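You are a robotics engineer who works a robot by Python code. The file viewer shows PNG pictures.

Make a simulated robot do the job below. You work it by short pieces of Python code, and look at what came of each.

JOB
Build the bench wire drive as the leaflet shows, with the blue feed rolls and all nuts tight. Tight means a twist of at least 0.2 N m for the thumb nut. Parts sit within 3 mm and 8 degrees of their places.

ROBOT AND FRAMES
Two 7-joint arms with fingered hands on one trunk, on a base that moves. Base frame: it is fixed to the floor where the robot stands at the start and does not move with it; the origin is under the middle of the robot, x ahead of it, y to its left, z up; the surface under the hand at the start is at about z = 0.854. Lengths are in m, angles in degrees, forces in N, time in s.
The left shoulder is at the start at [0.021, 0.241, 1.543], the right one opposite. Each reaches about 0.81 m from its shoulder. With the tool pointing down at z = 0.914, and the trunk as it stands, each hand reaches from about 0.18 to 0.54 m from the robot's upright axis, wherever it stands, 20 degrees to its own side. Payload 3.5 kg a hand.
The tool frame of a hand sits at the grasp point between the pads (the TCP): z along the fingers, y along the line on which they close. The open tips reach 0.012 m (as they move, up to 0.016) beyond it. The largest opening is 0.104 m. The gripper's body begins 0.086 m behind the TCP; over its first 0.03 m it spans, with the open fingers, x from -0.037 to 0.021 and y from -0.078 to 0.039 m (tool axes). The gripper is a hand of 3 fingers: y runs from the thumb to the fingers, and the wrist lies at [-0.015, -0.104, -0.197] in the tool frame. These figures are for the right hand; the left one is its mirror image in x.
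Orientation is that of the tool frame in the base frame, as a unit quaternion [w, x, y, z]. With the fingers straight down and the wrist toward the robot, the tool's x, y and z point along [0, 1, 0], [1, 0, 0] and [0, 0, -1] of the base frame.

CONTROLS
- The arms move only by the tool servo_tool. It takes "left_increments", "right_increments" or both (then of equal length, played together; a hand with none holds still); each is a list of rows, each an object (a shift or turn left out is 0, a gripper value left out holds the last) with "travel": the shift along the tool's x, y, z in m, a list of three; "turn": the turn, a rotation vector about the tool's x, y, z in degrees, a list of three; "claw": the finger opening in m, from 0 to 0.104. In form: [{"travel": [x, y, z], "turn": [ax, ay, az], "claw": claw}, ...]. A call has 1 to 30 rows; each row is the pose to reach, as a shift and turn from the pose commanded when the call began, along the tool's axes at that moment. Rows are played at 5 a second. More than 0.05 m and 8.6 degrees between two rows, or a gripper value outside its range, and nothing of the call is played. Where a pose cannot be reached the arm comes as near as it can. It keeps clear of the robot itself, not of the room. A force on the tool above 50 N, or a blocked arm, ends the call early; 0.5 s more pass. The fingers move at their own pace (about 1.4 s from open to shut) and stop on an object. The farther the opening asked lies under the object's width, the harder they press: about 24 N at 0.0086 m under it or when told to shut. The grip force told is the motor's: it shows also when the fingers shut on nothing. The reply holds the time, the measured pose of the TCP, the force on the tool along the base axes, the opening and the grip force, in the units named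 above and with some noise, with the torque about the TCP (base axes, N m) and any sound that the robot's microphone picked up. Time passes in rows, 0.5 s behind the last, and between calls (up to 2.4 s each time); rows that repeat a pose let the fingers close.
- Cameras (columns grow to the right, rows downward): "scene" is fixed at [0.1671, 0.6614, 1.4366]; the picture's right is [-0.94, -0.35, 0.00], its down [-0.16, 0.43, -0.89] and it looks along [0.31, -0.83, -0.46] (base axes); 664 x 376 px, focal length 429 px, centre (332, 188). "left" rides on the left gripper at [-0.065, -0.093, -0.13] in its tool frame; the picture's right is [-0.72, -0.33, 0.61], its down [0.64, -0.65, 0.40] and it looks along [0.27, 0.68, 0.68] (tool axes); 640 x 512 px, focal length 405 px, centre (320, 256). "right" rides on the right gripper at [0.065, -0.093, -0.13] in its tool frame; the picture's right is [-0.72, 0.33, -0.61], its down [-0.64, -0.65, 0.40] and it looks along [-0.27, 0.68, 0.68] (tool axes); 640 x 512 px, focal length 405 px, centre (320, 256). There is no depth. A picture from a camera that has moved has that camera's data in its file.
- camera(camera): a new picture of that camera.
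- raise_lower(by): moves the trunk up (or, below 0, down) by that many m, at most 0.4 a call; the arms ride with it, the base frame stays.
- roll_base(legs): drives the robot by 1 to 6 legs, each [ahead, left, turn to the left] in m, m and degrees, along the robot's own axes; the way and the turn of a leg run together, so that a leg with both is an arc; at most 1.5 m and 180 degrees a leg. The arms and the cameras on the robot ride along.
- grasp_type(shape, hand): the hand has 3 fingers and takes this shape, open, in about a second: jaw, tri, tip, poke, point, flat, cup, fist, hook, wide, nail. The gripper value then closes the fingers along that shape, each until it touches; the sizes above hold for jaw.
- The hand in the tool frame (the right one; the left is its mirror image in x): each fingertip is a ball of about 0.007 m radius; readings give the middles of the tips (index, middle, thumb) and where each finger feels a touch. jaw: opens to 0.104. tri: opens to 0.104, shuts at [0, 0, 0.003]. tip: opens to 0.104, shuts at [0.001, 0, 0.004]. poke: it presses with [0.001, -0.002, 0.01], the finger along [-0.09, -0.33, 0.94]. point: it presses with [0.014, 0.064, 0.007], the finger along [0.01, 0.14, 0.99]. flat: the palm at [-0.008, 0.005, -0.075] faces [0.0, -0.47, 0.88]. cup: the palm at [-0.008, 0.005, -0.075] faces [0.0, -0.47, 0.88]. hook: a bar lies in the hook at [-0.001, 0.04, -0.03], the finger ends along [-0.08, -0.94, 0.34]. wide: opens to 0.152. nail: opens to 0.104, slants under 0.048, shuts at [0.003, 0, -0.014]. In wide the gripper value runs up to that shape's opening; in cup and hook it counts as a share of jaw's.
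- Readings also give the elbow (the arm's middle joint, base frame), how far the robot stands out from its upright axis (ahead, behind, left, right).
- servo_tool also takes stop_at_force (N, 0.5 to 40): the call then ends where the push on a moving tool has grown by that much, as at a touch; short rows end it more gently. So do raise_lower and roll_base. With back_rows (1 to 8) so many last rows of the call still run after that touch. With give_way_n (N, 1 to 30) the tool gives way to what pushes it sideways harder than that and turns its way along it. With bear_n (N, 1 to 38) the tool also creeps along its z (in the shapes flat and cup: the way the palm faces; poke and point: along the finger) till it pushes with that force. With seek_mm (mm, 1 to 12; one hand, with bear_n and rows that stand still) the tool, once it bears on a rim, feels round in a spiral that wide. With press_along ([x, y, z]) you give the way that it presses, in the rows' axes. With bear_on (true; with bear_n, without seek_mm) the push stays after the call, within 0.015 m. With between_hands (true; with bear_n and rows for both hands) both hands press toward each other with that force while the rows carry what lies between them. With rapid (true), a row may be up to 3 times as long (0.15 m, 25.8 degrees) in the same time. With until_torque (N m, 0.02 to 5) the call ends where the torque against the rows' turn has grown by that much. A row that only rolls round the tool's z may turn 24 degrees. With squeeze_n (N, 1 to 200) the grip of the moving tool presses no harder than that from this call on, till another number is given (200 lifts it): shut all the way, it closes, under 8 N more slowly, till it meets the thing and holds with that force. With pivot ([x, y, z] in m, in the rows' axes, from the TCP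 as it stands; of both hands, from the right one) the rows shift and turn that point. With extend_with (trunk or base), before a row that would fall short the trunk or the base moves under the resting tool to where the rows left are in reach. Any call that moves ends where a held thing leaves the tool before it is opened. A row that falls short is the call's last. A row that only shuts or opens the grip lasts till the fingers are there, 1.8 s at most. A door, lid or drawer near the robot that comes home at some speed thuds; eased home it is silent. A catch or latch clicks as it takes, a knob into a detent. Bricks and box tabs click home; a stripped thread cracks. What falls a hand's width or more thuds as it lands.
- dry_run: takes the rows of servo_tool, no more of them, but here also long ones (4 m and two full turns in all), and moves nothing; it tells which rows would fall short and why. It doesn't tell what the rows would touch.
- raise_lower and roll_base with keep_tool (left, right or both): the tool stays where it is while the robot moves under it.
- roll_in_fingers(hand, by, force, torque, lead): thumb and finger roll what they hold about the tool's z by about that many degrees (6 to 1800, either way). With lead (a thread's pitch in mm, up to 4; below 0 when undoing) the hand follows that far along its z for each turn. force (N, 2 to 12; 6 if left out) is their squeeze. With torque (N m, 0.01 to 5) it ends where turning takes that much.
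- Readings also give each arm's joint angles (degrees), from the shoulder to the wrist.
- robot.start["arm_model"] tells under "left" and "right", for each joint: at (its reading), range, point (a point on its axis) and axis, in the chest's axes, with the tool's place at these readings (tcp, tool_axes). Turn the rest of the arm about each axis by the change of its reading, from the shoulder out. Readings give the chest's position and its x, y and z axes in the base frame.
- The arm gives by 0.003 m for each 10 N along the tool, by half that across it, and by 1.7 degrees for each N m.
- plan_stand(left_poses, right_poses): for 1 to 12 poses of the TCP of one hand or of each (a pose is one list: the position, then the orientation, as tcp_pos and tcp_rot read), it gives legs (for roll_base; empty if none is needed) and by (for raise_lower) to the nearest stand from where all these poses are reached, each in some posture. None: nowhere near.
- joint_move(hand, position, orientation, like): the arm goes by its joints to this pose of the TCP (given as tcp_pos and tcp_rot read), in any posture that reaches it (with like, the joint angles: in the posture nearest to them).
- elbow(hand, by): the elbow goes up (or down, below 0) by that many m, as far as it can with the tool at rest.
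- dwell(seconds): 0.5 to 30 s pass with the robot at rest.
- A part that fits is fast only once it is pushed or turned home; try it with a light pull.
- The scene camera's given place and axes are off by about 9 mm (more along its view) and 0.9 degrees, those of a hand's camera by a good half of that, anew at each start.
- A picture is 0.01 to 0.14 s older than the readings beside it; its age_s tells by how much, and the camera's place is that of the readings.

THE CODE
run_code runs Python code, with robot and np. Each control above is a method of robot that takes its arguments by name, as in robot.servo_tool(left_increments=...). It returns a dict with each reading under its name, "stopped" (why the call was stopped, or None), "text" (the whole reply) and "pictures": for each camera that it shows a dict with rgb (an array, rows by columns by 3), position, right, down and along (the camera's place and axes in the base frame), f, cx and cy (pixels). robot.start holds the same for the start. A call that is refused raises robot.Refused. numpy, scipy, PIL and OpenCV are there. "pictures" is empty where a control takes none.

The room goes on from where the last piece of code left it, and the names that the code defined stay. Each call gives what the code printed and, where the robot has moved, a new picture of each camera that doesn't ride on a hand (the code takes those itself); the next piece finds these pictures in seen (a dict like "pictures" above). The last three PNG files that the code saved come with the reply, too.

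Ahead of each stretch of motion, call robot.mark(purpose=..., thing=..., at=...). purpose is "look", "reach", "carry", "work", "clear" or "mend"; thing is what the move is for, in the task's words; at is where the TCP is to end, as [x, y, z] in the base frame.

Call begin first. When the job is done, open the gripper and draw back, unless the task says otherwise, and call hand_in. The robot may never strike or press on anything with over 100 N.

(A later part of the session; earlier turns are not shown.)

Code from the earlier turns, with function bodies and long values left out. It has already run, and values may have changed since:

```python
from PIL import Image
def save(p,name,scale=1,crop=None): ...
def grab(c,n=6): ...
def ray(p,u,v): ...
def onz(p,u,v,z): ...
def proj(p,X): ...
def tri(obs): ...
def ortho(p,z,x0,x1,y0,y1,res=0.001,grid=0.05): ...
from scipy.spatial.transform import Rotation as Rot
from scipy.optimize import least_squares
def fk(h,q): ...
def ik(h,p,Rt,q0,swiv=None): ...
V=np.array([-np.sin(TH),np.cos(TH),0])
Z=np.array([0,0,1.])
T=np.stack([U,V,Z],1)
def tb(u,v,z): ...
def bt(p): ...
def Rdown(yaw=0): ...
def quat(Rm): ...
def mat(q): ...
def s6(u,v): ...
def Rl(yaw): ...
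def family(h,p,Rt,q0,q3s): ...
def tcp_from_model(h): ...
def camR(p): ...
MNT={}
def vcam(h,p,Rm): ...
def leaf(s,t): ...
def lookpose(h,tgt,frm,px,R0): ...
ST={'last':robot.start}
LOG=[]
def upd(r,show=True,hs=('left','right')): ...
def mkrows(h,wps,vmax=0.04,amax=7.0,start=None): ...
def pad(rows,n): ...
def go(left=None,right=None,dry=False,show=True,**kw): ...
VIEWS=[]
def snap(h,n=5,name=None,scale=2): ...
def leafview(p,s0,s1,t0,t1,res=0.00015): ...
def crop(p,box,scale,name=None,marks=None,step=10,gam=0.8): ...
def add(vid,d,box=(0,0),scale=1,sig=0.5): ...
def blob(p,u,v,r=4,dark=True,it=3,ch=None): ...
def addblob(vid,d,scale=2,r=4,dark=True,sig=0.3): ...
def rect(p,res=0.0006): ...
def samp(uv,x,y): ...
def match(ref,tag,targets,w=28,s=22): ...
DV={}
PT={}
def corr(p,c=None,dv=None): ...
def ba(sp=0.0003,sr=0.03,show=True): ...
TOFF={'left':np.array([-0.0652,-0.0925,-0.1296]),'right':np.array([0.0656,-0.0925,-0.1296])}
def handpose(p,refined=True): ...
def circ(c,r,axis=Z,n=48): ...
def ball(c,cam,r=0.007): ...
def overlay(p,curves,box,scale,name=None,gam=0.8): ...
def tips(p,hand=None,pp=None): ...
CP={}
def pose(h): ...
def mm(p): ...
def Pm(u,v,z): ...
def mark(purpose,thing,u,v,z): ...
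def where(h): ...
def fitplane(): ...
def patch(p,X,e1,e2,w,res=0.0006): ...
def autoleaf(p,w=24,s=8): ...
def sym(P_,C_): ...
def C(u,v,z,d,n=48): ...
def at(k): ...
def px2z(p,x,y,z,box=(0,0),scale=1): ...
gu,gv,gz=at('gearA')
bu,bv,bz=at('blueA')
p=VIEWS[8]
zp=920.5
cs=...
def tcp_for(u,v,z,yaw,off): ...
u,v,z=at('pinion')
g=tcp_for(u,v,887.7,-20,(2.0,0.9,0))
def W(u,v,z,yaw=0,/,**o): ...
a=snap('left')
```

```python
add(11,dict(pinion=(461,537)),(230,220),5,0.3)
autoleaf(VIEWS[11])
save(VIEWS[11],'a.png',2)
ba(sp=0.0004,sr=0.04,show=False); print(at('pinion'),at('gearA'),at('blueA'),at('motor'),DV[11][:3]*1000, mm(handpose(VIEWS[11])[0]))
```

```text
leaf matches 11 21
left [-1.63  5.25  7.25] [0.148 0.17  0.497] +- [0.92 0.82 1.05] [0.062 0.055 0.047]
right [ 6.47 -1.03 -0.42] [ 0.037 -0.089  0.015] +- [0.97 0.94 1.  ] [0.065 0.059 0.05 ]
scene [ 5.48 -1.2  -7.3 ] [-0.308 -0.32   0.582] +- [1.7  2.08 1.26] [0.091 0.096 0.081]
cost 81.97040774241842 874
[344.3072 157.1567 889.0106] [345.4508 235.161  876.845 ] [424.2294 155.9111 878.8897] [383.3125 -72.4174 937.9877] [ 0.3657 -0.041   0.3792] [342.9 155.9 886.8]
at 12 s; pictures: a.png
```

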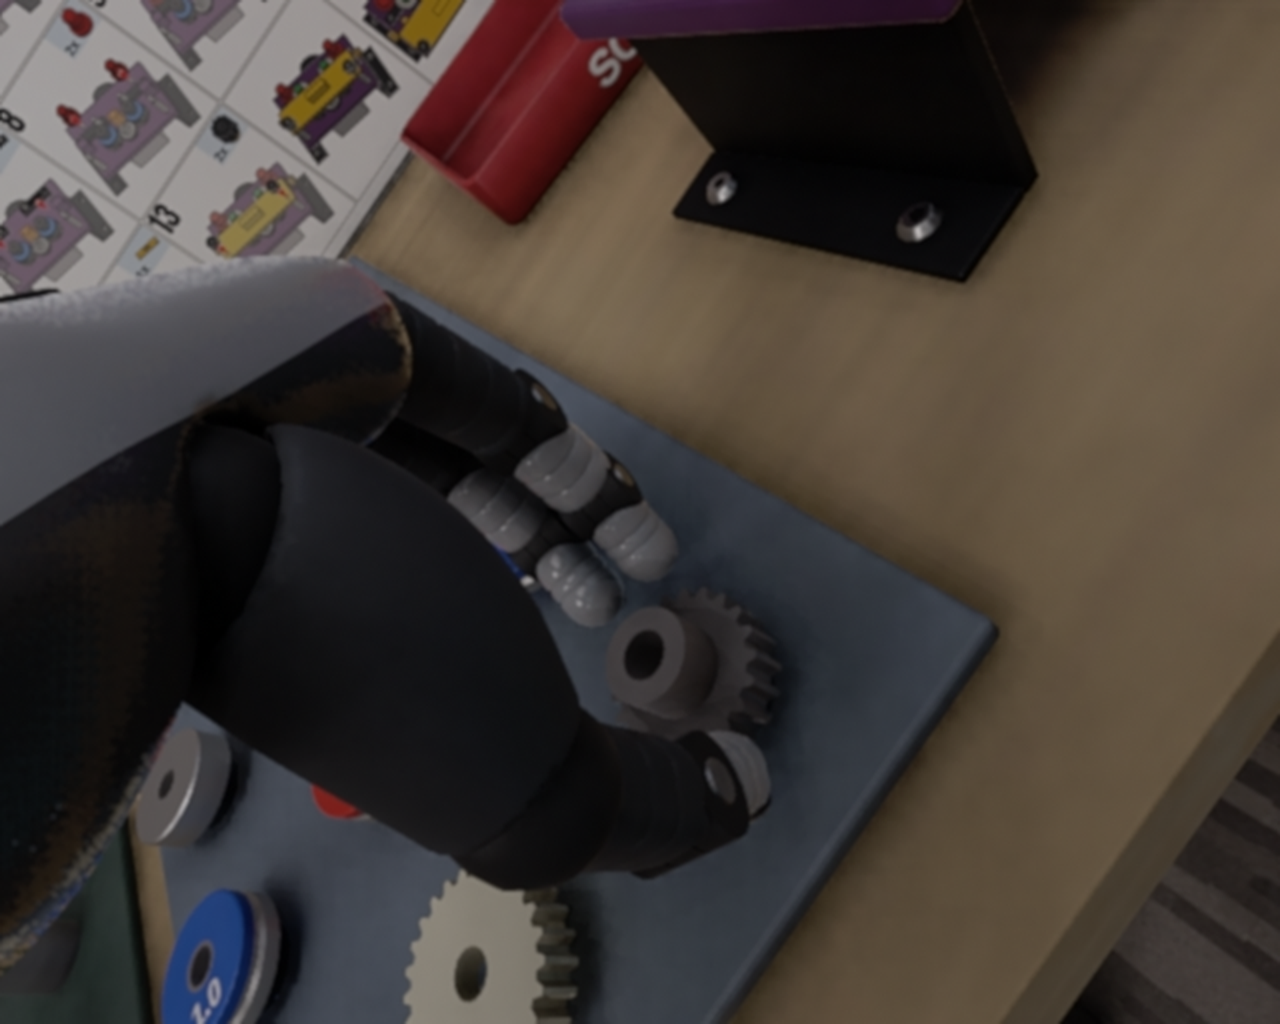

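```python
addblob(11,dict(scr3=(919,217),scr4=(720,184)),r=3)
add(11,dict(gearA=(470,973),blueB=(200,965),grayB=(166,785)),(0,0),2,0.4)
ba(sp=0.0004,sr=0.04); print(mm(handpose(VIEWS[11])[0]))
```

```text
moved 11 scr3 -0.9241379676574866 -1.282758622116532
left [-1.7   5.28  7.29] [0.161 0.172 0.49 ] +- [0.88 0.82 1.05] [0.06  0.055 0.047]
right [ 6.61 -1.16 -0.45] [ 0.03  -0.094  0.02 ] +- [0.95 0.91 0.99] [0.065 0.057 0.05 ]
scene [ 5.42 -1.67 -7.26] [-0.325 -0.319  0.571] +- [1.69 1.99 1.24] [0.089 0.095 0.079]
 v 0 99 rms 0.12 [ 0.02 -0.01 -0.02] [-0.001 -0.001  0.003] []
 v 1 87 rms 0.11 [0.01 0.46 0.  ] [-0.045 -0.01   0.028] []
 v 2 40 rms 0.10 [ 0.03  0.36 -0.01] [-0.02  -0.001 -0.036] []
 v 3 21 rms 0.09 [ 0.55 -0.72  0.09] [ 0.061  0.032 -0.02 ] []
 v 4 29 rms 0.28 [-0.11 -0.05 -0.37] [ 0.01  -0.022 -0.014] []
 v 5 44 rms 0.06 [-0.44  0.28 -0.49] [-0.036 -0.009  0.006] []
 v 6 43 rms 0.32 [ 0.36 -0.26  0.31] [0.052 0.059 0.017] []
 v 7 58 rms 0.12 [-0.38  0.35  0.34] [-0.018 -0.029 -0.018] []
 v 8 59 rms 0.22 [ 0.04 -0.28 -0.09] [-0.036 -0.009  0.023] []
 v 9 50 rms 0.19 [-0.22 -0.31 -0.24] [ 0.056 -0.007  0.032] []
 v 10 57 rms 0.11 [-0.2   0.21  0.15] [-0.006 -0.028  0.009] []
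 v 11 27 rms 0.11 [0.45 0.02 0.43] [-0.016  0.026 -0.022] []
armApin [ 561.6 -300.1  893.1] 2 [1.6 1.5 3.1]
axL [395.7 -36.4 954.3] 4 [0.7 0.7 1.5]
axR [ 394.8 -108.5  954.3] 2 [0.8 0.7 1.5]
bL1 [409.   23.4 948.3] 3 [0.7 0.6 1.4]
bL2 [426.3  23.8 948.2] 3 [0.8 0.7 1.5]
bL3 [425.9   2.7 948.1] 2 [0.8 0.7 1.5]
bL4 [408.5   1.9 948.2] 3 [0.7 0.7 1.4]
bR1 [ 406.4 -147.4  948.2] 2 [0.8 0.7 1.5]
bR2 [ 423.4 -147.7  948.2] 2 [0.8 0.7 1.5]
bR3 [ 423.6 -169.4  948.1] 2 [0.8 0.7 1.5]
bR4 [ 406.  -168.9  948.1] 2 [0.8 0.7 1.5]
blueA [424.3 155.9 879.1] 6 [0.8 0.6 1.5]
blueB [426.5 311.8 879.2] 6 [0.8 0.6 1.5]
dowL [415.9 -66.2 932. ] 3 [0.8 0.7 1.6]
dowR [415.7 -79.4 932. ] 3 [0.8 0.7 1.6]
gearA [345.5 235.1 877.2] 4 [0.8 0.6 1.6]
gearB [346.6 313.  877.2] 2 [0.8 0.8 1.6]
gholeL [626.1 314.8 877.1] 4 [1.  0.8 1.6]
gholeR [623.6 142.9 877.2] 6 [0.9 0.7 1.6]
grayA [505.2 232.7 879.1] 5 [0.8 0.7 1.6]
grayB [506.3 310.8 879.1] 5 [0.9 0.7 1.6]
knobL [464.7  -7.5 936. ] 5 [0.8 0.7 1.5]
knobR [ 462.9 -139.4  936. ] 4 [0.8 0.7 1.5]
motor [383.3 -72.4 938.2] 3 [0.9 0.8 1.8]
nut1 [ 474.9 -313.4  881.4] 2 [1.1 1.1 3. ]
pinion [344.4 157.2 888.9] 4 [0.7 0.6 1.6]
pivL [437.5   9.  940. ] 5 [0.8 0.7 1.5]
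pivR [ 435.3 -154.9  940. ] 4 [0.8 0.7 1.5]
redA [504.1 154.7 879.1] 5 [0.8 0.6 1.5]
redB [425.3 233.8 879.1] 4 [0.8 0.7 1.6]
scr1 [ 373.7 -178.4  863.1] 2 [1.2 0.7 4.9]
scr2 [ 454.6 -178.8  857.5] 3 [1.1 0.7 2.5]
scr3 [377.7  33.3 858.2] 2 [1.  1.1 1.9]
scr4 [457.8  32.3 858.1] 2 [1.3 1.3 1.8]
studL [365.3  14.  986.1] 4 [0.7 0.6 1.4]
studR [ 363.  -157.8  986.1] 2 [0.8 0.7 1.4]
cost 83.82242027549256 882
[342.8 155.9 886.7]
at 12 s; pictures: none, as the robot has not moved
```

```python
def rel(h,steps,show=True,**kw):
    # steps: list of (du,dv,dz[,claw]) in mm, table axes, from the commanded pose
    p0,R0=pose(h); rows=[]
    for s in steps:
        row={'travel':(R0.T@T@(np.array(s[:3])/1000)).round(5).tolist()}
        if len(s)>3 and s[3] is not None: row['claw']=float(s[3])
        if len(s)>4: row['turn']=[0,0,-float(s[4])]   # yaw left positive
        rows.append(row)
    return upd(robot.servo_tool(**{h+'_increments':rows},**kw),show,[h])
r=rel('left',[(0,0,2.2),(0,0,2.2,0.0),(0,0,2.2,0.0)],squeeze_n=15)
where('left'); print(r['text'])
a=snap('left'); u,v,z=at('pinion')
overlay(a,[C(u,v,z,20),C(u,v,z,10),(C(u,v,z-10,36),2)]+[(ball(x,corr(a)),1) for x in tips(a)],(230,220,450,440),5,'a.png');
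```

```text
t 14.1 stopped: None
  left [0.343  0.1551 0.8883] yaw -20.0 z [-0.     0.003 -1.   ] F [ 1.3 -0.7  0.7] M [0.01, 0.0, 0.0] open 0.0127 grip 11.2 q [1.5, 36.5, -39.2, 121.5, 8.0, -62.8, 32.1] elb [0.055 0.403 1.087]
  extra {'left_mean force': [0.77, -0.75, 0.52], 'left_touch': [[-0.0017, 0.0081, 0.004], [0.0088, 0.0059, 0.0038], [-0.0003, -0.0102, 0.0016]], 'right_mean force': [0.25, -0.05, 0.18], "left joints allow a turn about the tool's z of": [240.0, -70.0]}
left at [345.4 155.2 889.1] yaw -20.08 z [ 0.0004  0.0007 -1.    ] tips [[-5.6, 11.1, 3.5], [12.1, 9.6, 4.7], [0.4, -15.3, 1.3]]
clock: 14.1
left_tcp_pos: [0.3756, 0.0252, 0.8883]
left_tcp_rot: [-0.001, 0.908, 0.419, 0.001]
left_force: [1.0, -1.1, 0.7]
left_mean force: [0.77, -0.75, 0.52]
left_wrist_torque: [0.01, 0.0, 0.0]
left_opening: 0.0127
left_finger_force: 11.2
left_shape: jaw
left_fingertips: [[-0.0056, 0.0111, 0.0035], [0.0121, 0.0096, 0.0047], [0.0004, -0.0153, 0.0013]]
left_touch: [[-0.0017, 0.0081, 0.004], [0.0088, 0.0059, 0.0038], [-0.0003, -0.0102, 0.0016]]
left_joint angles: [1.5, 36.5, -39.2, 121.5, 8.0, -62.8, 32.1]
left_elbow: [0.1926, 0.3579, 1.0867]
right_tcp_pos: [0.3233, -0.3336, 1.0508]
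right_tcp_rot: [0.0, 0.543, 0.84, 0.002]
right_force: [-0.2, 0.4, -0.1]
right_mean force: [0.25, -0.05, 0.18]
right_wrist_torque: [0.0, -0.01, -0.01]
right_opening: 0.1035
right_finger_force: 0.0
right_shape: jaw
right_fingertips: [[0.0059, 0.0579, 0.0028], [-0.0103, 0.0587, 0.0041], [-0.0001, -0.0589, 0.0019]]
right_joint angles: [24.1, 40.8, -20.9, 121.0, 55.4, -81.0, -4.3]
right_elbow: [-0.0122, -0.4536, 1.1309]
left joints allow a turn about the tool's z of: [240.0, -70.0]
trunk travel left (down, up): [-0.436, 0.318]
robot x, y, heading: [0.0024, 0.0009, -20.6]
stands out: [0.488, 0.24, 0.48, 0.506]
chest position: [0.0147, -0.0066, 1.3408]
chest axes: [[0.9351, -0.3514, -0.0449], [0.3518, 0.9361, 0.0001], [0.042, -0.0158, 0.999]]
view 12 left
at 14 s; pictures: scene, a.png
```

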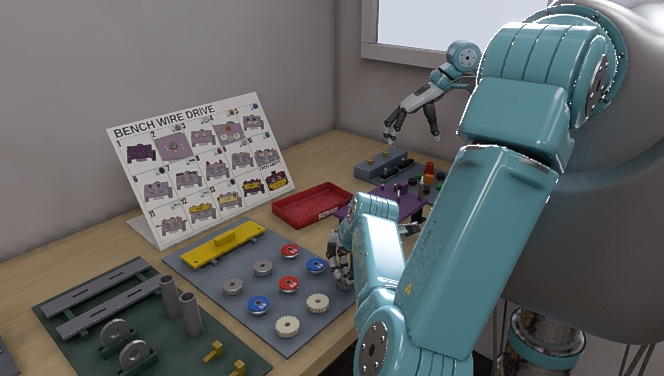

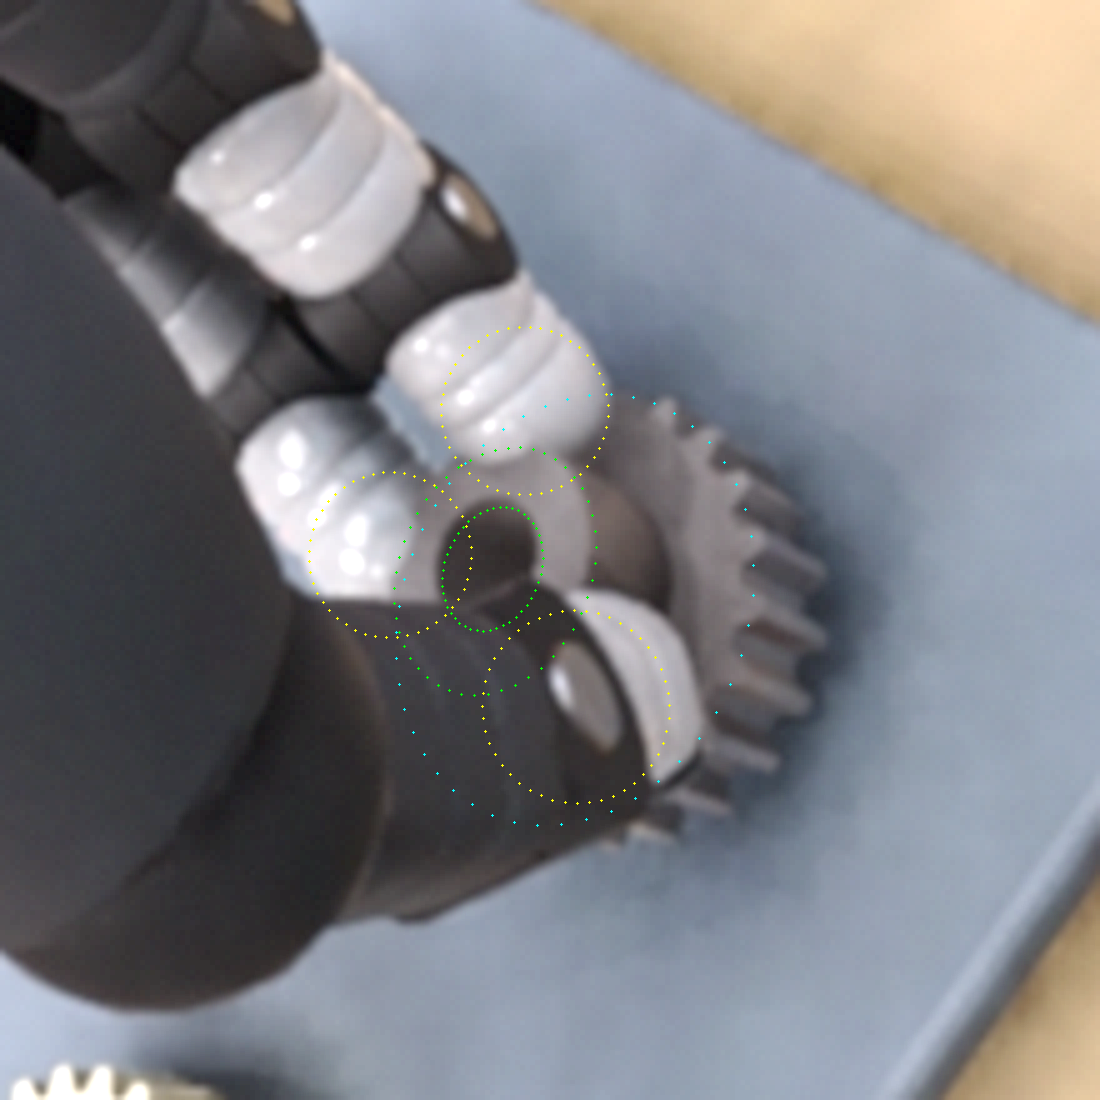

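```python
def pose(h):
    key=(h,len(LOG))
    if key not in CP:
        p=dict(robot.camera(camera=h)['pictures'][h]); p['hand']=h; a,Ra=handpose(p,False)
        r=ST['last']; b,Rb=np.array(r[h+'_tcp_pos']),mat(r[h+'_tcp_rot'])
        CP[key]=((a+b)/2,Rot.from_matrix([Ra,Rb]).mean().as_matrix())
    return CP[key]
CP.clear()
def circ3(pts):
    P_=np.array(pts)[:,:2]*1000; A=np.c_[2*P_,np.ones(len(P_))]; s=np.linalg.lstsq(A,(P_**2).sum(1),rcond=None)[0]; return s[:2].round(2),round(np.sqrt(s[2]+s[:2]@s[:2]),2)
print(circ3(ST['last']['left_touch']))
p0=mm(pose('left')[0]); m=at('motor'); g=tcp_for(m[0],m[1],985,-30,(1.9,-0.8,0))
mark('carry','pinion onto the motor shaft',g[0],g[1],944)
r=go(left=[W(p0[0],p0[1],905,-20,v=0.008),W(350,150,960,-20),W(365,95,1020,-24),W(380,-25,1020,-30),W(g[0],g[1],1005,-30),W(*g,-30,v=0.012)])
where('left'); print(g,circ3(r['left_touch']))
a=snap('left',name='a.png'); b=snap('right',name='b.png')
```

```text
(array([ 1.91, -0.83]), np.float64(9.63))
t 17.8 stopped: None
  left [ 0.3816 -0.0736  0.9848] yaw -30.1 z [-0.001  0.004 -1.   ] F [ 0.8 -0.4 -0.5] M [0.01, -0.01, 0.01] open 0.0097 grip 15.1 q [32.0, 3.4, -60.1, 106.2, 7.3, -86.3, 35.5] elb [0.197 0.231 1.083]
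  extra {'left_touch': [[-0.0035, 0.0067, 0.0033], [0.0083, 0.0064, 0.004], [0.0003, -0.0103, 0.0027]], "left joints allow a turn about the tool's z of": [150.0, -30.0]}
left at [381.4 -72.7 985.5] yaw -30.20 z [-0.0023  0.0038 -1.    ] tips [[-7.1, 10.7, 3.8], [10.9, 10.9, 4.0], [-0.4, -14.9, 3.0]]
[383.1 -74.4 985. ] (array([ 2.21, -0.95]), np.float64(9.54))
view 13 left
view 14 right
at 18 s; pictures: scene, a.png, b.png
```

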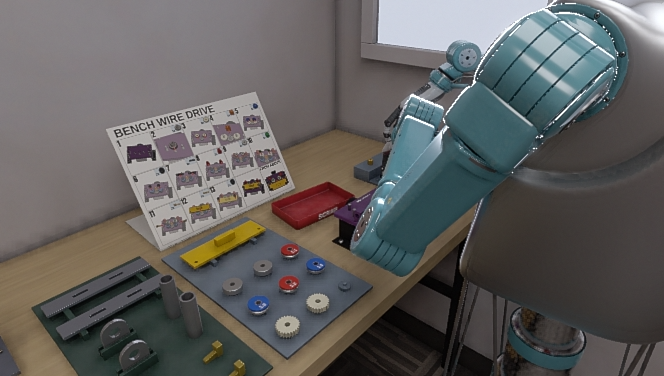

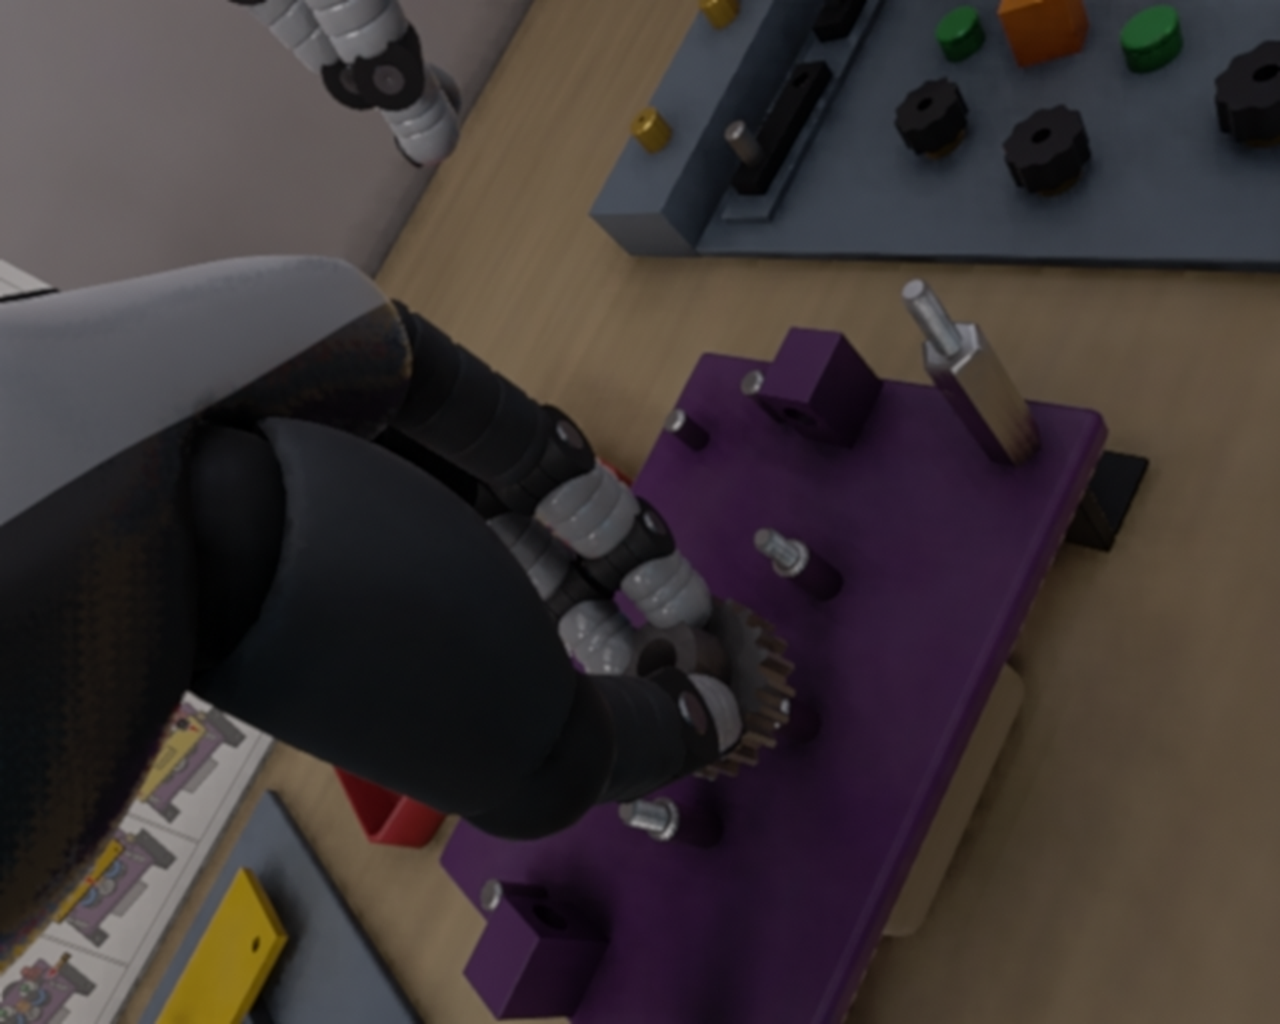

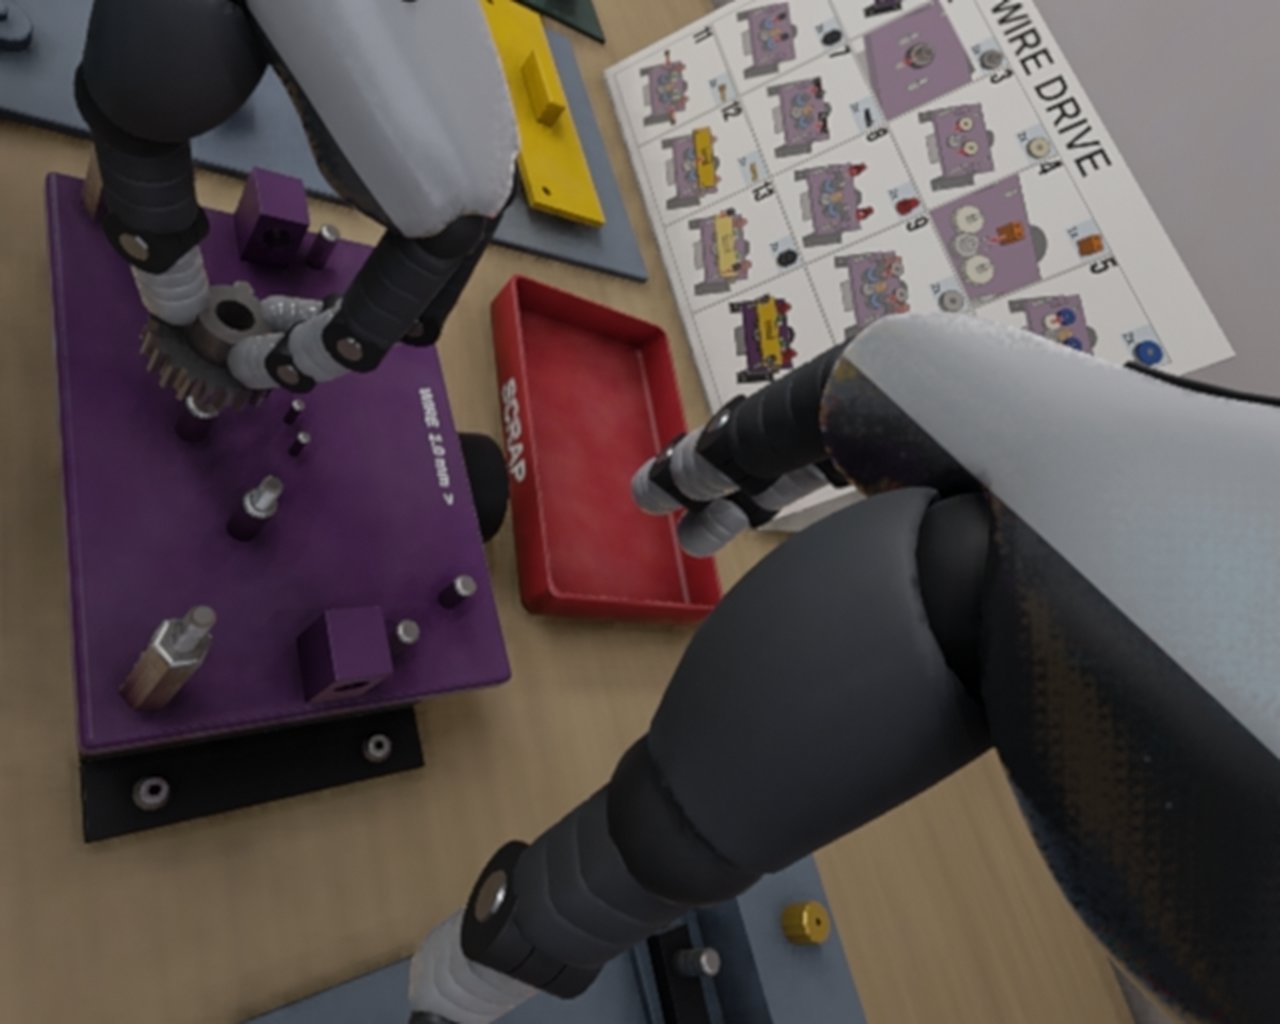

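```python
autoleaf(VIEWS[13]);autoleaf(VIEWS[14])
p=VIEWS[13]; names=[k for k in PT if not k.startswith('lf')]
overlay(p,[PT[k] for k in names],(320,120,560,330),6,'a.png')
overlay(p,[PT[k] for k in names],(210,290,430,512),6,'b.png')
overlay(p,[PT[k] for k in names],(290,0,640,120),4.5,'c.png');
```

```text
leaf matches 13 3
leaf matches 14 57
at 18 s; pictures: a.png, b.png, c.png
```

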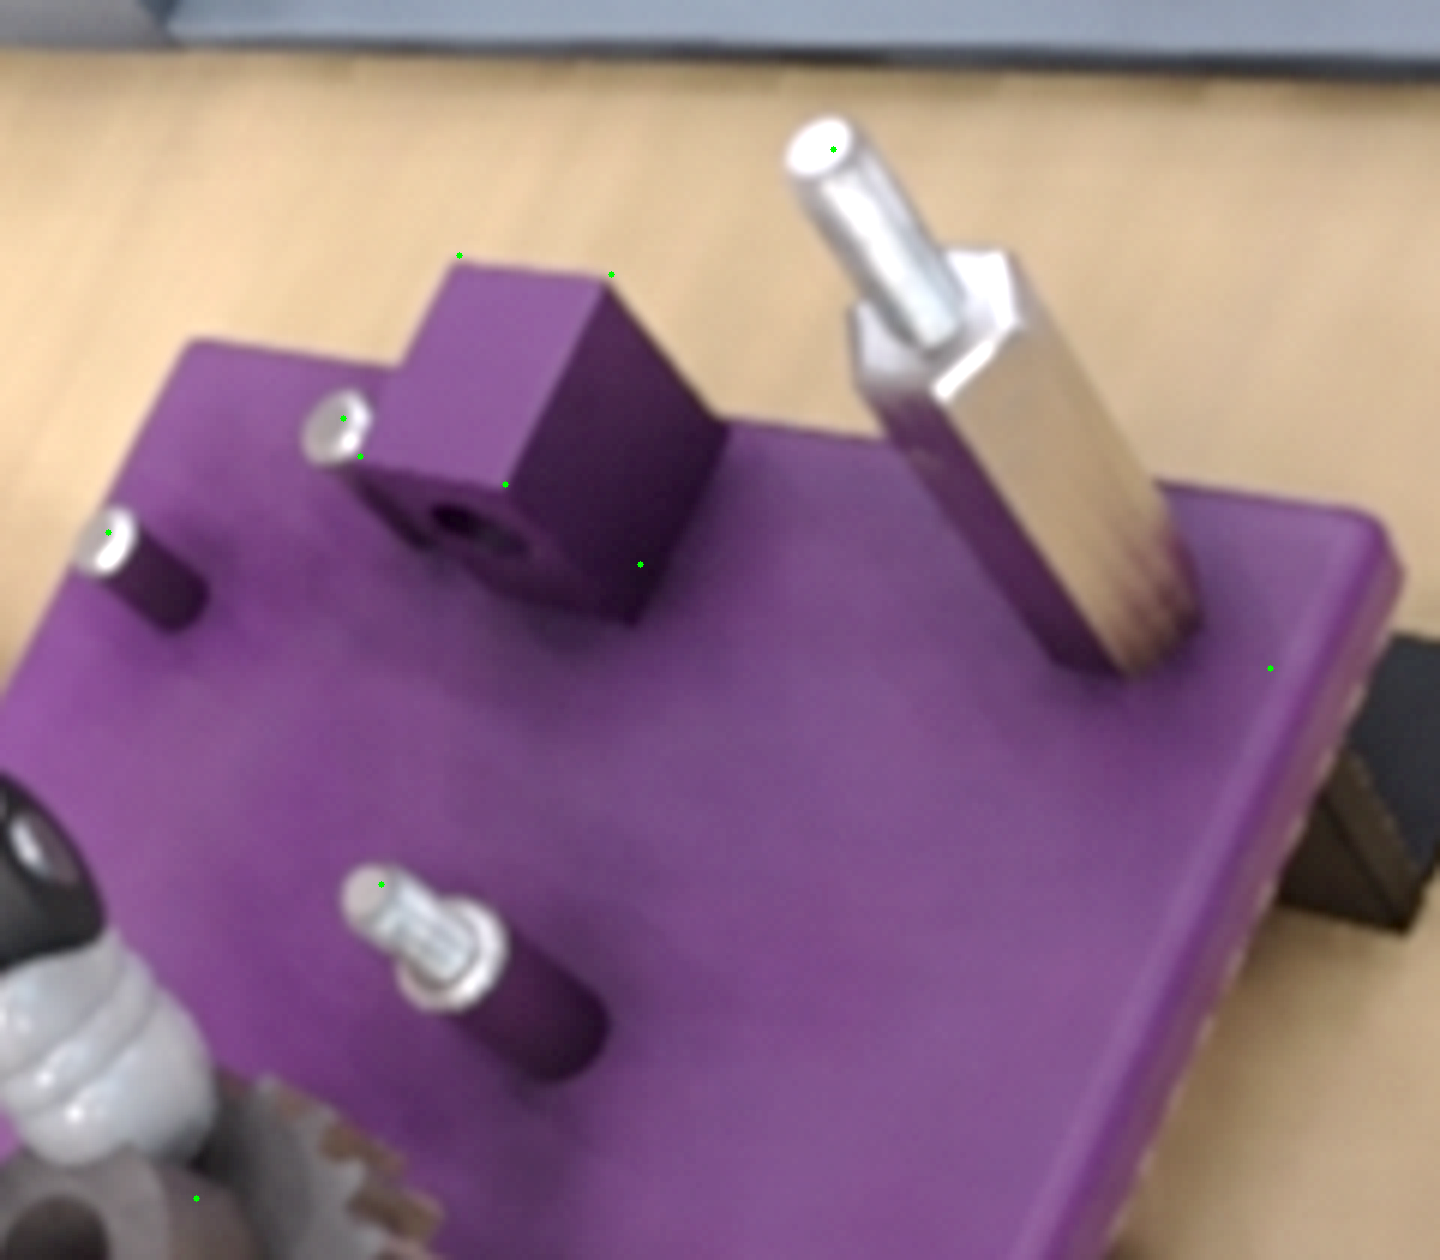

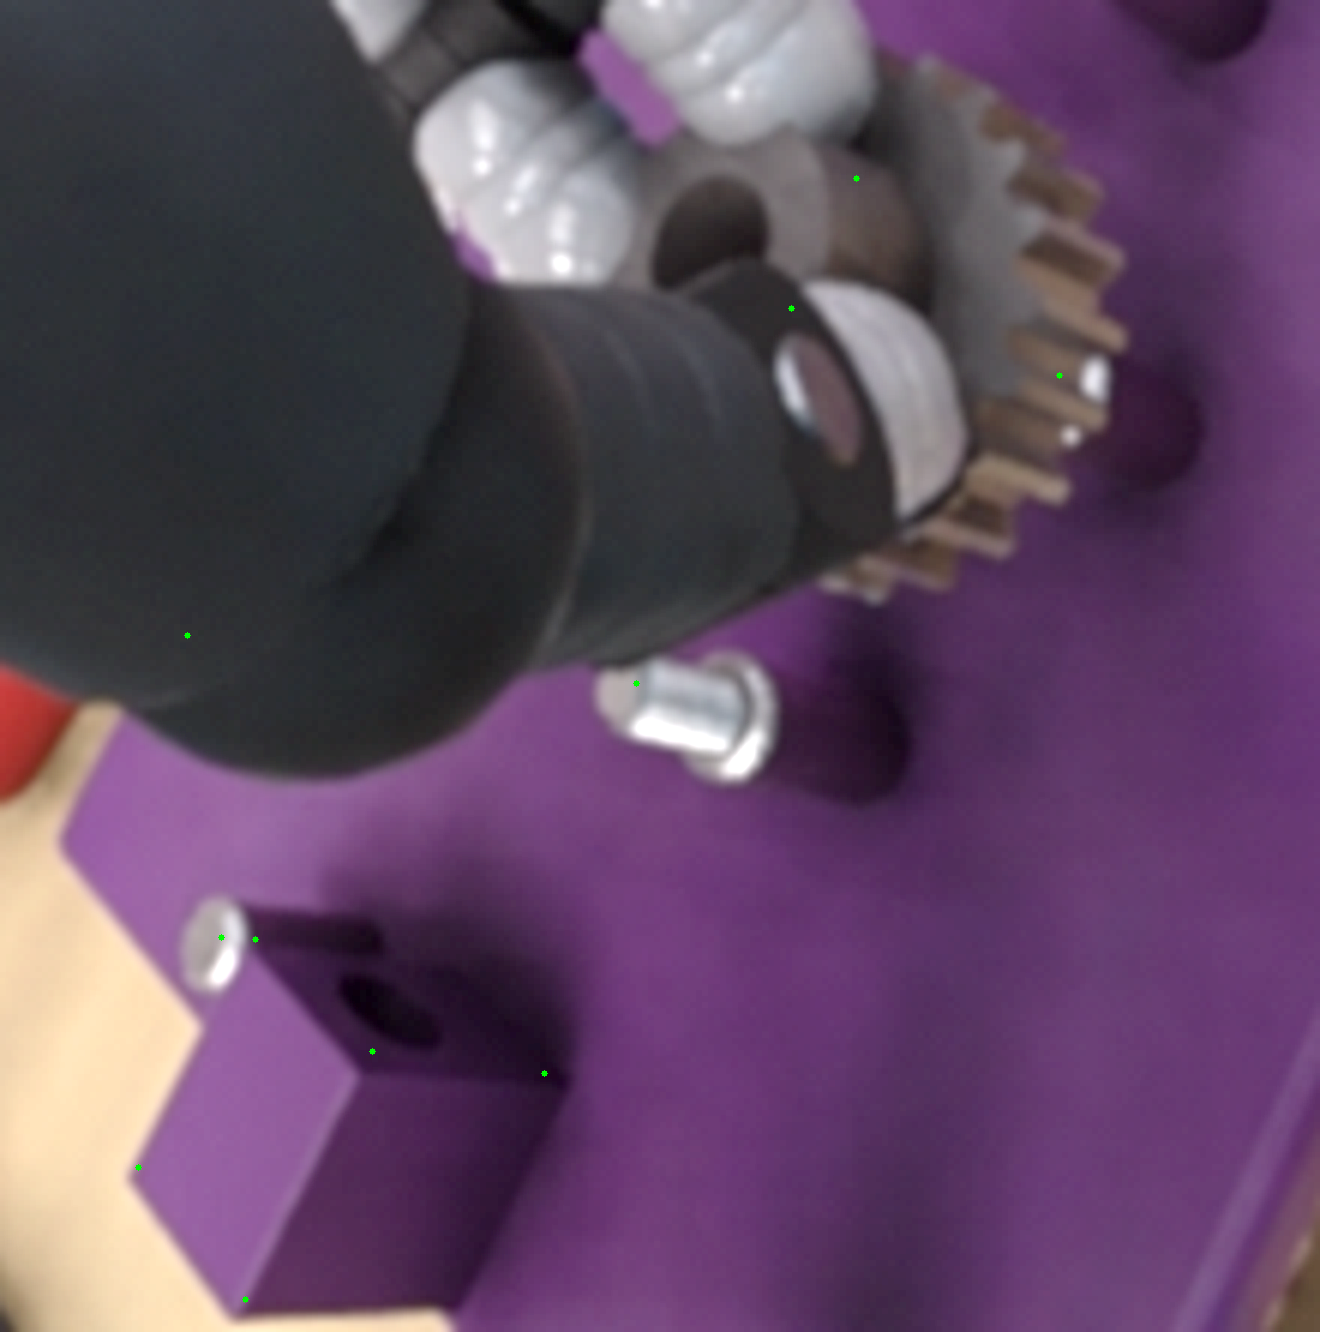

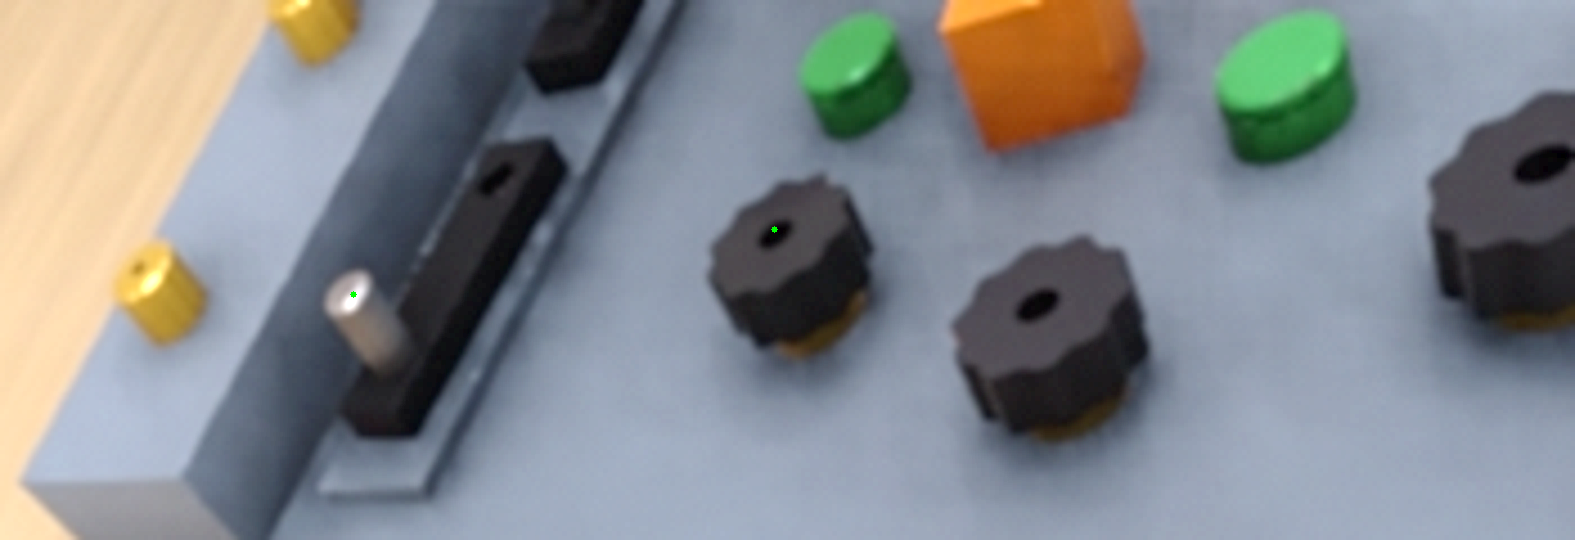

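```python
add(13,dict(studR=(820,146),axR=(372,894),knobR=(106,541),pivR=(337,428),bR1=(507,489),bR4=(607,283),bR3=(456,262)),(320,120),6,0.4)
add(13,dict(axL=(620,694),pivL=(214,946),bL4=(360,1074),bL2=(129,1178),bL1=(237,1316)),(210,290),6,0.5)
add(13,dict(nut1=(774,233),nut2=(1037,305),armApin=(350,293),armAhole=(495,178),tubeA=(140,270),nut3=(1545,163),capA=(850,52),capB=(1280,57)),(290,0),4.5,0.4)
add(2,dict(tubeA=(530,698),armAhole=(471,834),capA=(383,965)),(0,0),2,0.5)
add(8,dict(tubeA=(815,922),armApin=(705,961)),(0,0),2,0.5)
add(0,dict(nut3=(769,373),capB=(715,337),capA=(588,272),nut4=(725,264),tubeA=(302,178),tubeB=(393,133),armBpin=(497,175),knA=(660,200),knB=(875,284)),(320,130),6,0.7)
for k in ['studL','pivL','knobL','axL','motor','dowL','dowR','axR','studR','pivR','knobR']: pass
# fold the tcp reading into each hand view's prior pose
def fuse(p):
    if p['hand']=='scene' or p.get('fused'): return
    h=p['hand']; rd=p['read']; b,Rb=np.array(rd[h+'_tcp_pos']),mat(rd[h+'_tcp_rot']); a,Ra=handpose(p,False)
    Rm=Rot.from_matrix([Ra,Rb]).mean().as_matrix(); t=(a+b)/2; Rw=Rm@MNT[h][1]
    p['raw']=(a,Ra,b,Rb); p['position']=t+Rm@TOFF[h]; p['right'],p['down'],p['along']=Rw.T; p['R0']=Rw; p['fused']=True
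d=[]
for p in VIEWS:
    if p['hand']!='scene':
        fuse(p); a,Ra,b,Rb=p['raw']; d.append(np.r_[Ra.T@(a-b)*1000,np.degrees(Rot.from_matrix(Ra.T@Rb).as_rotvec())])
print(np.mean(d,0),np.std(d,0))
ba(sp=0.0004,sr=0.04)
```

```text
[ 0.4534  0.196  -0.1432  0.024   0.0348 -0.0226] [0.7248 0.9703 0.6854 0.0778 0.0544 0.0837]
left [-1.54  4.77  7.31] [0.166 0.098 0.487] +- [0.81 0.75 1.01] [0.053 0.05  0.043]
right [ 6.55 -0.63 -0.84] [ 0.092 -0.051 -0.018] +- [0.89 0.8  0.97] [0.058 0.052 0.048]
scene [ 6.34 -2.39 -8.03] [-0.343 -0.37   0.568] +- [1.56 1.88 1.13] [0.085 0.089 0.073]
 v 0 103 rms 0.13 [ 0.02 -0.01 -0.03] [-0.002 -0.002  0.003] []
 v 1 87 rms 0.11 [-0.15  0.41  0.05] [-0.049 -0.021  0.005] []
 v 2 44 rms 0.18 [-0.02 -0.   -0.21] [-0.003 -0.007  0.002] []
 v 3 21 rms 0.07 [ 0.28 -0.31 -0.04] [ 0.028  0.019 -0.002] []
 v 4 29 rms 0.30 [ 0.02 -0.05 -0.06] [-0.006  0.008  0.003] [('studL', [0.8, -1.2])]
 v 5 44 rms 0.07 [-0.14  0.   -0.46] [-0.013  0.017  0.007] []
 v 6 43 rms 0.32 [0.24 0.01 0.31] [0.001 0.041 0.012] []
 v 7 58 rms 0.13 [-0.05  0.3   0.49] [-0.011 -0.01  -0.   ] []
 v 8 61 rms 0.27 [-0.   -0.07 -0.24] [ 0.004 -0.021 -0.014] []
 v 9 50 rms 0.23 [-0.22 -0.29 -0.26] [0.022 0.001 0.012] []
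 v 10 57 rms 0.08 [-0.07  0.02  0.05] [ 0.005 -0.009 -0.006] []
 v 11 27 rms 0.12 [ 0.09 -0.02  0.12] [ 0.016  0.004 -0.014] []
 v 13 23 rms 0.35 [ 0.15 -0.01  0.23] [ 0.009 -0.008 -0.001] []
 v 14 57 rms 0.10 [-0.05  0.08  0.13] [ 0.    -0.012  0.003] []
armAhole [ 560.5 -346.8  875. ] 2 [1.  1.2 1.6]
armApin [ 561.1 -299.9  894.5] 4 [1.  1.  1.6]
axL [396.  -36.9 954.7] 5 [0.7 0.6 1.4]
axR [ 395.  -108.9  954.7] 3 [0.7 0.6 1.4]
bL1 [409.1  23.  948.4] 4 [0.7 0.6 1.4]
bL2 [426.5  23.4 948.3] 4 [0.7 0.6 1.4]
bL3 [426.1   2.4 948.3] 2 [0.8 0.7 1.4]
bL4 [408.6   1.8 948.4] 4 [0.7 0.6 1.4]
bR1 [ 406.5 -148.   948.3] 3 [0.7 0.6 1.4]
bR2 [ 423.7 -148.1  948.3] 2 [0.8 0.6 1.4]
bR3 [ 423.8 -169.9  948.2] 3 [0.8 0.6 1.4]
bR4 [ 406.3 -169.2  948.1] 3 [0.7 0.6 1.4]
blueA [424.4 155.6 879.3] 6 [0.7 0.6 1.4]
blueB [426.5 311.7 879.4] 6 [0.8 0.6 1.5]
capA [ 486.7 -364.9  872.1] 3 [0.9 1.1 1.6]
capB [ 407.9 -349.8  866.8] 2 [1.2 7.9 6.5]
dowL [416.1 -66.7 932.4] 3 [0.8 0.6 1.5]
dowR [415.9 -79.9 932.4] 3 [0.8 0.6 1.5]
gearA [345.5 234.7 877.4] 4 [0.7 0.6 1.5]
gearB [346.5 312.8 877.3] 2 [0.8 0.7 1.5]
gholeL [626.3 314.9 877.3] 4 [0.9 0.7 1.5]
gholeR [623.9 142.8 877.3] 6 [0.9 0.7 1.5]
grayA [505.3 232.5 879.3] 5 [0.8 0.6 1.5]
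grayB [506.4 310.7 879.3] 5 [0.8 0.6 1.5]
knobL [465.   -7.8 936. ] 5 [0.7 0.6 1.4]
knobR [ 463.2 -139.8  935.9] 5 [0.8 0.6 1.4]
motor [383.5 -72.8 938.5] 3 [0.8 0.7 1.8]
nut1 [ 475.5 -313.9  880.8] 3 [0.9 0.8 1.5]
nut2 [ 420.3 -291.8  880.6] 2 [0.8 0.8 1.5]
nut3 [ 358.1 -304.7  883. ] 2 [0.8 5.3 5.1]
pinion [344.5 156.7 889. ] 4 [0.7 0.5 1.5]
pivL [437.8   8.6 940. ] 6 [0.7 0.6 1.4]
pivR [ 435.7 -155.2  940. ] 5 [0.8 0.6 1.4]
redA [504.3 154.5 879.3] 5 [0.8 0.6 1.5]
redB [425.4 233.6 879.3] 4 [0.7 0.6 1.5]
scr1 [ 374.2 -178.7  862.3] 2 [1.2 0.7 4.9]
scr2 [ 455.  -179.3  857.6] 3 [1.  0.7 2.5]
scr3 [377.9  32.9 858.2] 2 [0.9 1.1 1.8]
scr4 [458.2  31.9 858.1] 2 [1.3 1.2 1.8]
studL [365.4  13.5 986.5] 4 [0.7 0.6 1.3]
studR [ 363.2 -158.5  986.8] 3 [0.7 0.6 1.3]
tubeA [ 622.7 -305.3  904.8] 4 [1.1 1.  1.6]
cost 89.11104840073276 1044
at 18 s; pictures: none, as the robot has not moved
```

```python
def inhand(p,off): 
    t,Rm=handpose(p); return t+Rm@(np.array(off)/1000)
def HC(p,off,d,n=48):
    t,Rm=handpose(p); return circ(inhand(p,off),d/2000,Rm[:,2],n)
a,b=VIEWS[13],VIEWS[14]
cs=[HC(a,(2.2,-0.95,0),20),HC(a,(2.2,-0.95,0),10),(HC(a,(2.2,-0.95,10),36),2),(HC(a,(2.2,-0.95,22),36),3)]
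A=overlay(a,cs,(300,280,420,400),7);B=overlay(b,cs,(50,115,170,235),7)
Image.fromarray(np.hstack([A,B])).save('a.png')
print(mm(inhand(a,(2.2,-0.95,0))),mm(inhand(a,(2.2,-0.95,22))),at('motor'),mm(handpose(a)[0]))
```

```text
[381.8 -70.4 985.3] [381.7 -70.3 963.3] [383.5298 -72.8332 938.4628] [381.5 -72.8 985.2]
at 18 s; pictures: a.png
```

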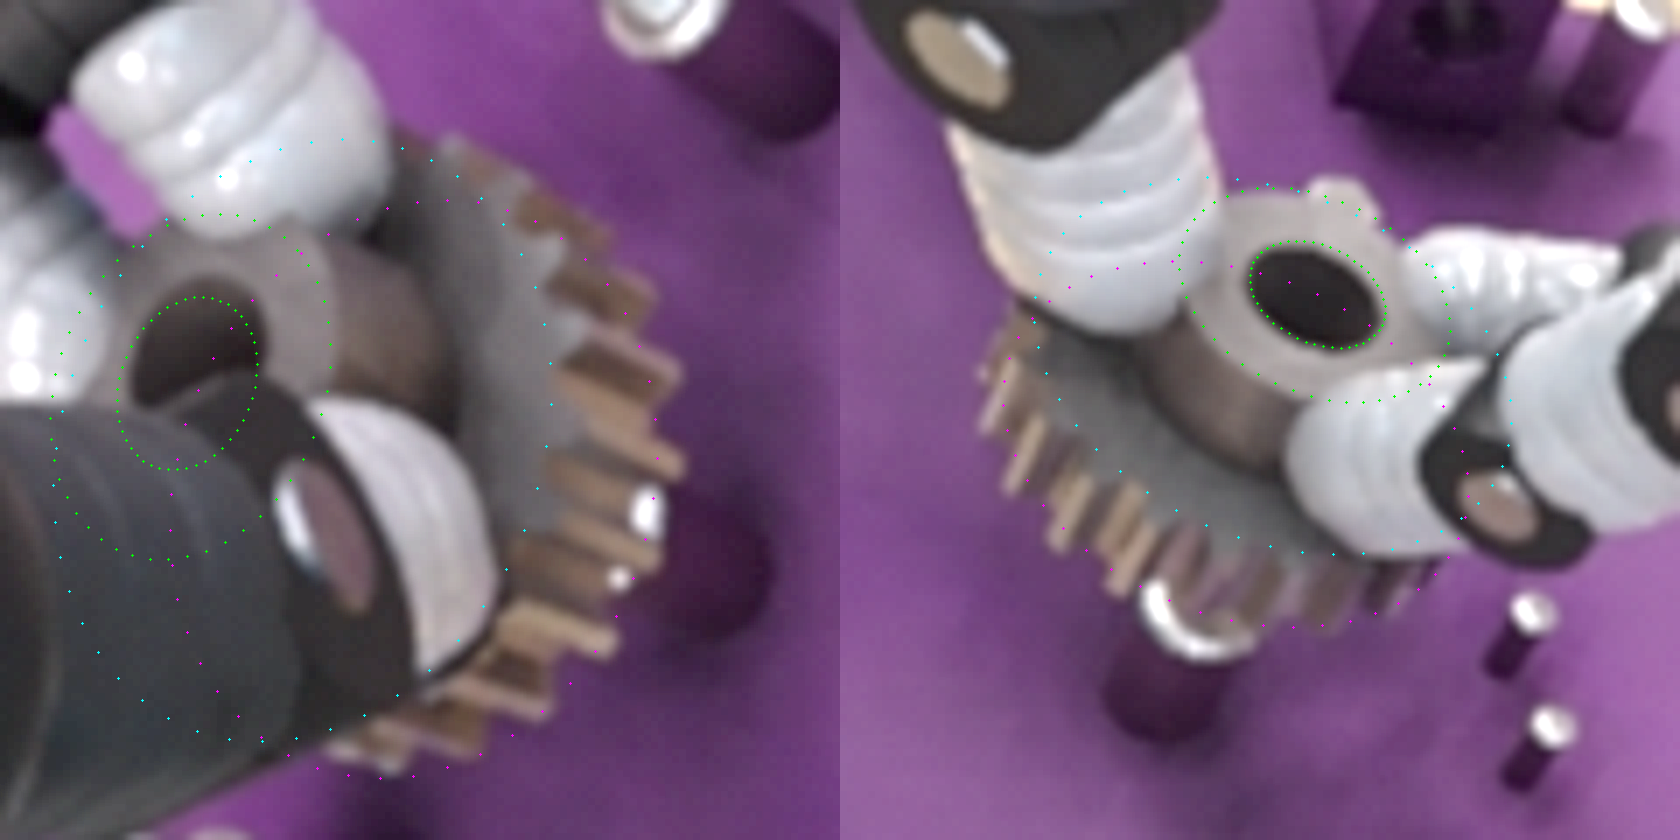

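```python
def fitaxis(items,c0,free={},prior=None,sigc=5.0,ax0=None):
    # items: (view, [(x,y)...] px, depth below ref (mm or name), diameter (mm or name))
    names=list(free); ax0=-Z if ax0 is None else ax0
    e1=np.cross(ax0,V) if abs(ax0@V)<0.9 else np.cross(ax0,Z); e1/=np.linalg.norm(e1); e2=np.cross(ax0,e1)
    def unpack(x):
        ax=ax0+e1*x[3]/50+e2*x[4]/50; return c0+x[:3]/1000,ax/np.linalg.norm(ax),dict(zip(names,x[5:]))
    def f(x):
        c,ax,d=unpack(x); out=[]
        for p,pts,dep,dia in items:
            dep=d.get(dep,dep) if isinstance(dep,str) else dep; dia=d[dia] if isinstance(dia,str) else dia
            cam=corr(p); cc=c+ax*dep/1000
            if dia==0: out+=list((proj(cam,cc)-pts[0])/0.4); continue
            uv=proj(cam,circ(cc,dia/2000,ax,360))
            for q in pts:
                i=np.argmin(((uv-q)**2).sum(1)); t=uv[(i+1)%360]-uv[i-1]; t/=np.linalg.norm(t); out.append(((q[0]-uv[i,0])*t[1]-(q[1]-uv[i,1])*t[0])/0.5)
        out+=list(x[:3]/sigc)+list(x[3:5]/10)+[(d[n]-free[n][0])/free[n][1] for n in names]
        if prior: out+=list(prior(c,ax,d))
        return np.array(out)
    s=least_squares(f,np.r_[np.zeros(5),[free[n][0] for n in names]],diff_step=None,loss='soft_l1'); c,ax,d=unpack(s.x)
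    sd=np.sqrt(np.diag(np.linalg.inv(s.jac.T@s.jac)))
    print('c',mm(c),'axis',bt(ax).round(3),'tilt %.1f'%np.degrees(np.arccos(ax@ax0)),{k:round(float(v),2) for k,v in d.items()},'sd',sd[:3].round(2),np.degrees(sd[3:5]/50).round(1),'rms %.2f'%np.sqrt(np.mean(s.fun**2)))
    return c,ax,d
def cp(pts,box,scale,xo=0): return [np.array([box[0]+(x-xo)/scale,box[1]+y/scale]) for x,y in pts]
bl,br=(300,280),(50,115)
items=[(a,cp([(213,276),(268,340),(131,385),(160,305),(245,285)],bl,7),0,10),
(a,cp([(331,330),(325,275),(305,230)],bl,7),0,20),
(a,cp([(455,138),(560,250),(587,330),(582,425),(555,520)],bl,7),'h1','D'),
(a,cp([(657,298),(681,372),(686,463),(660,560),(618,645),(550,712),(470,752),(395,770)],bl,7),'h2','D'),
(a,cp([(400,262),(445,320),(458,385)],bl,7),'h1',20),
(b,cp([(1316,296)],br,7,840),0,0),
(b,cp([(1142,355),(1175,420),(1230,462),(1275,478)],br,7,840),'h1',20),
(b,cp([(985,430),(1008,493),(1058,552),(1120,596),(1325,632),(1385,610)],br,7,840),'h2','D')]
c,ax,d=fitaxis(items,inhand(a,(2.2,-0.95,0)),dict(h1=(10,1),h2=(22,1.5),D=(36,0.5)))
t,Rm=handpose(a); print(Rm.T@(c-t)*1000,Rm.T@ax, mm(c+ax*d['h2']/1000))
cs=[circ(c,.01,ax),circ(c,.005,ax),(circ(c+ax*d['h1']/1000,d['D']/2000,ax),2),(circ(c+ax*d['h2']/1000,d['D']/2000,ax),3)]
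Image.fromarray(np.hstack([overlay(a,cs,(300,280,420,400),7),overlay(b,cs,(50,115,170,235),7)])).save('a.png')
```

```text
c [380.7 -71.7 986.6] axis [-0.043 -0.017 -0.999] tilt 2.7 {'h1': 11.37, 'h2': 22.08, 'D': 36.62} sd [0.23 0.13 0.29] [1.  0.6] rms 1.03
[ 0.4857 -1.2507 -1.352 ] [-0.0384 -0.0253  0.9989] [379.7 -72.1 964.5]
at 18 s; pictures: a.png
```

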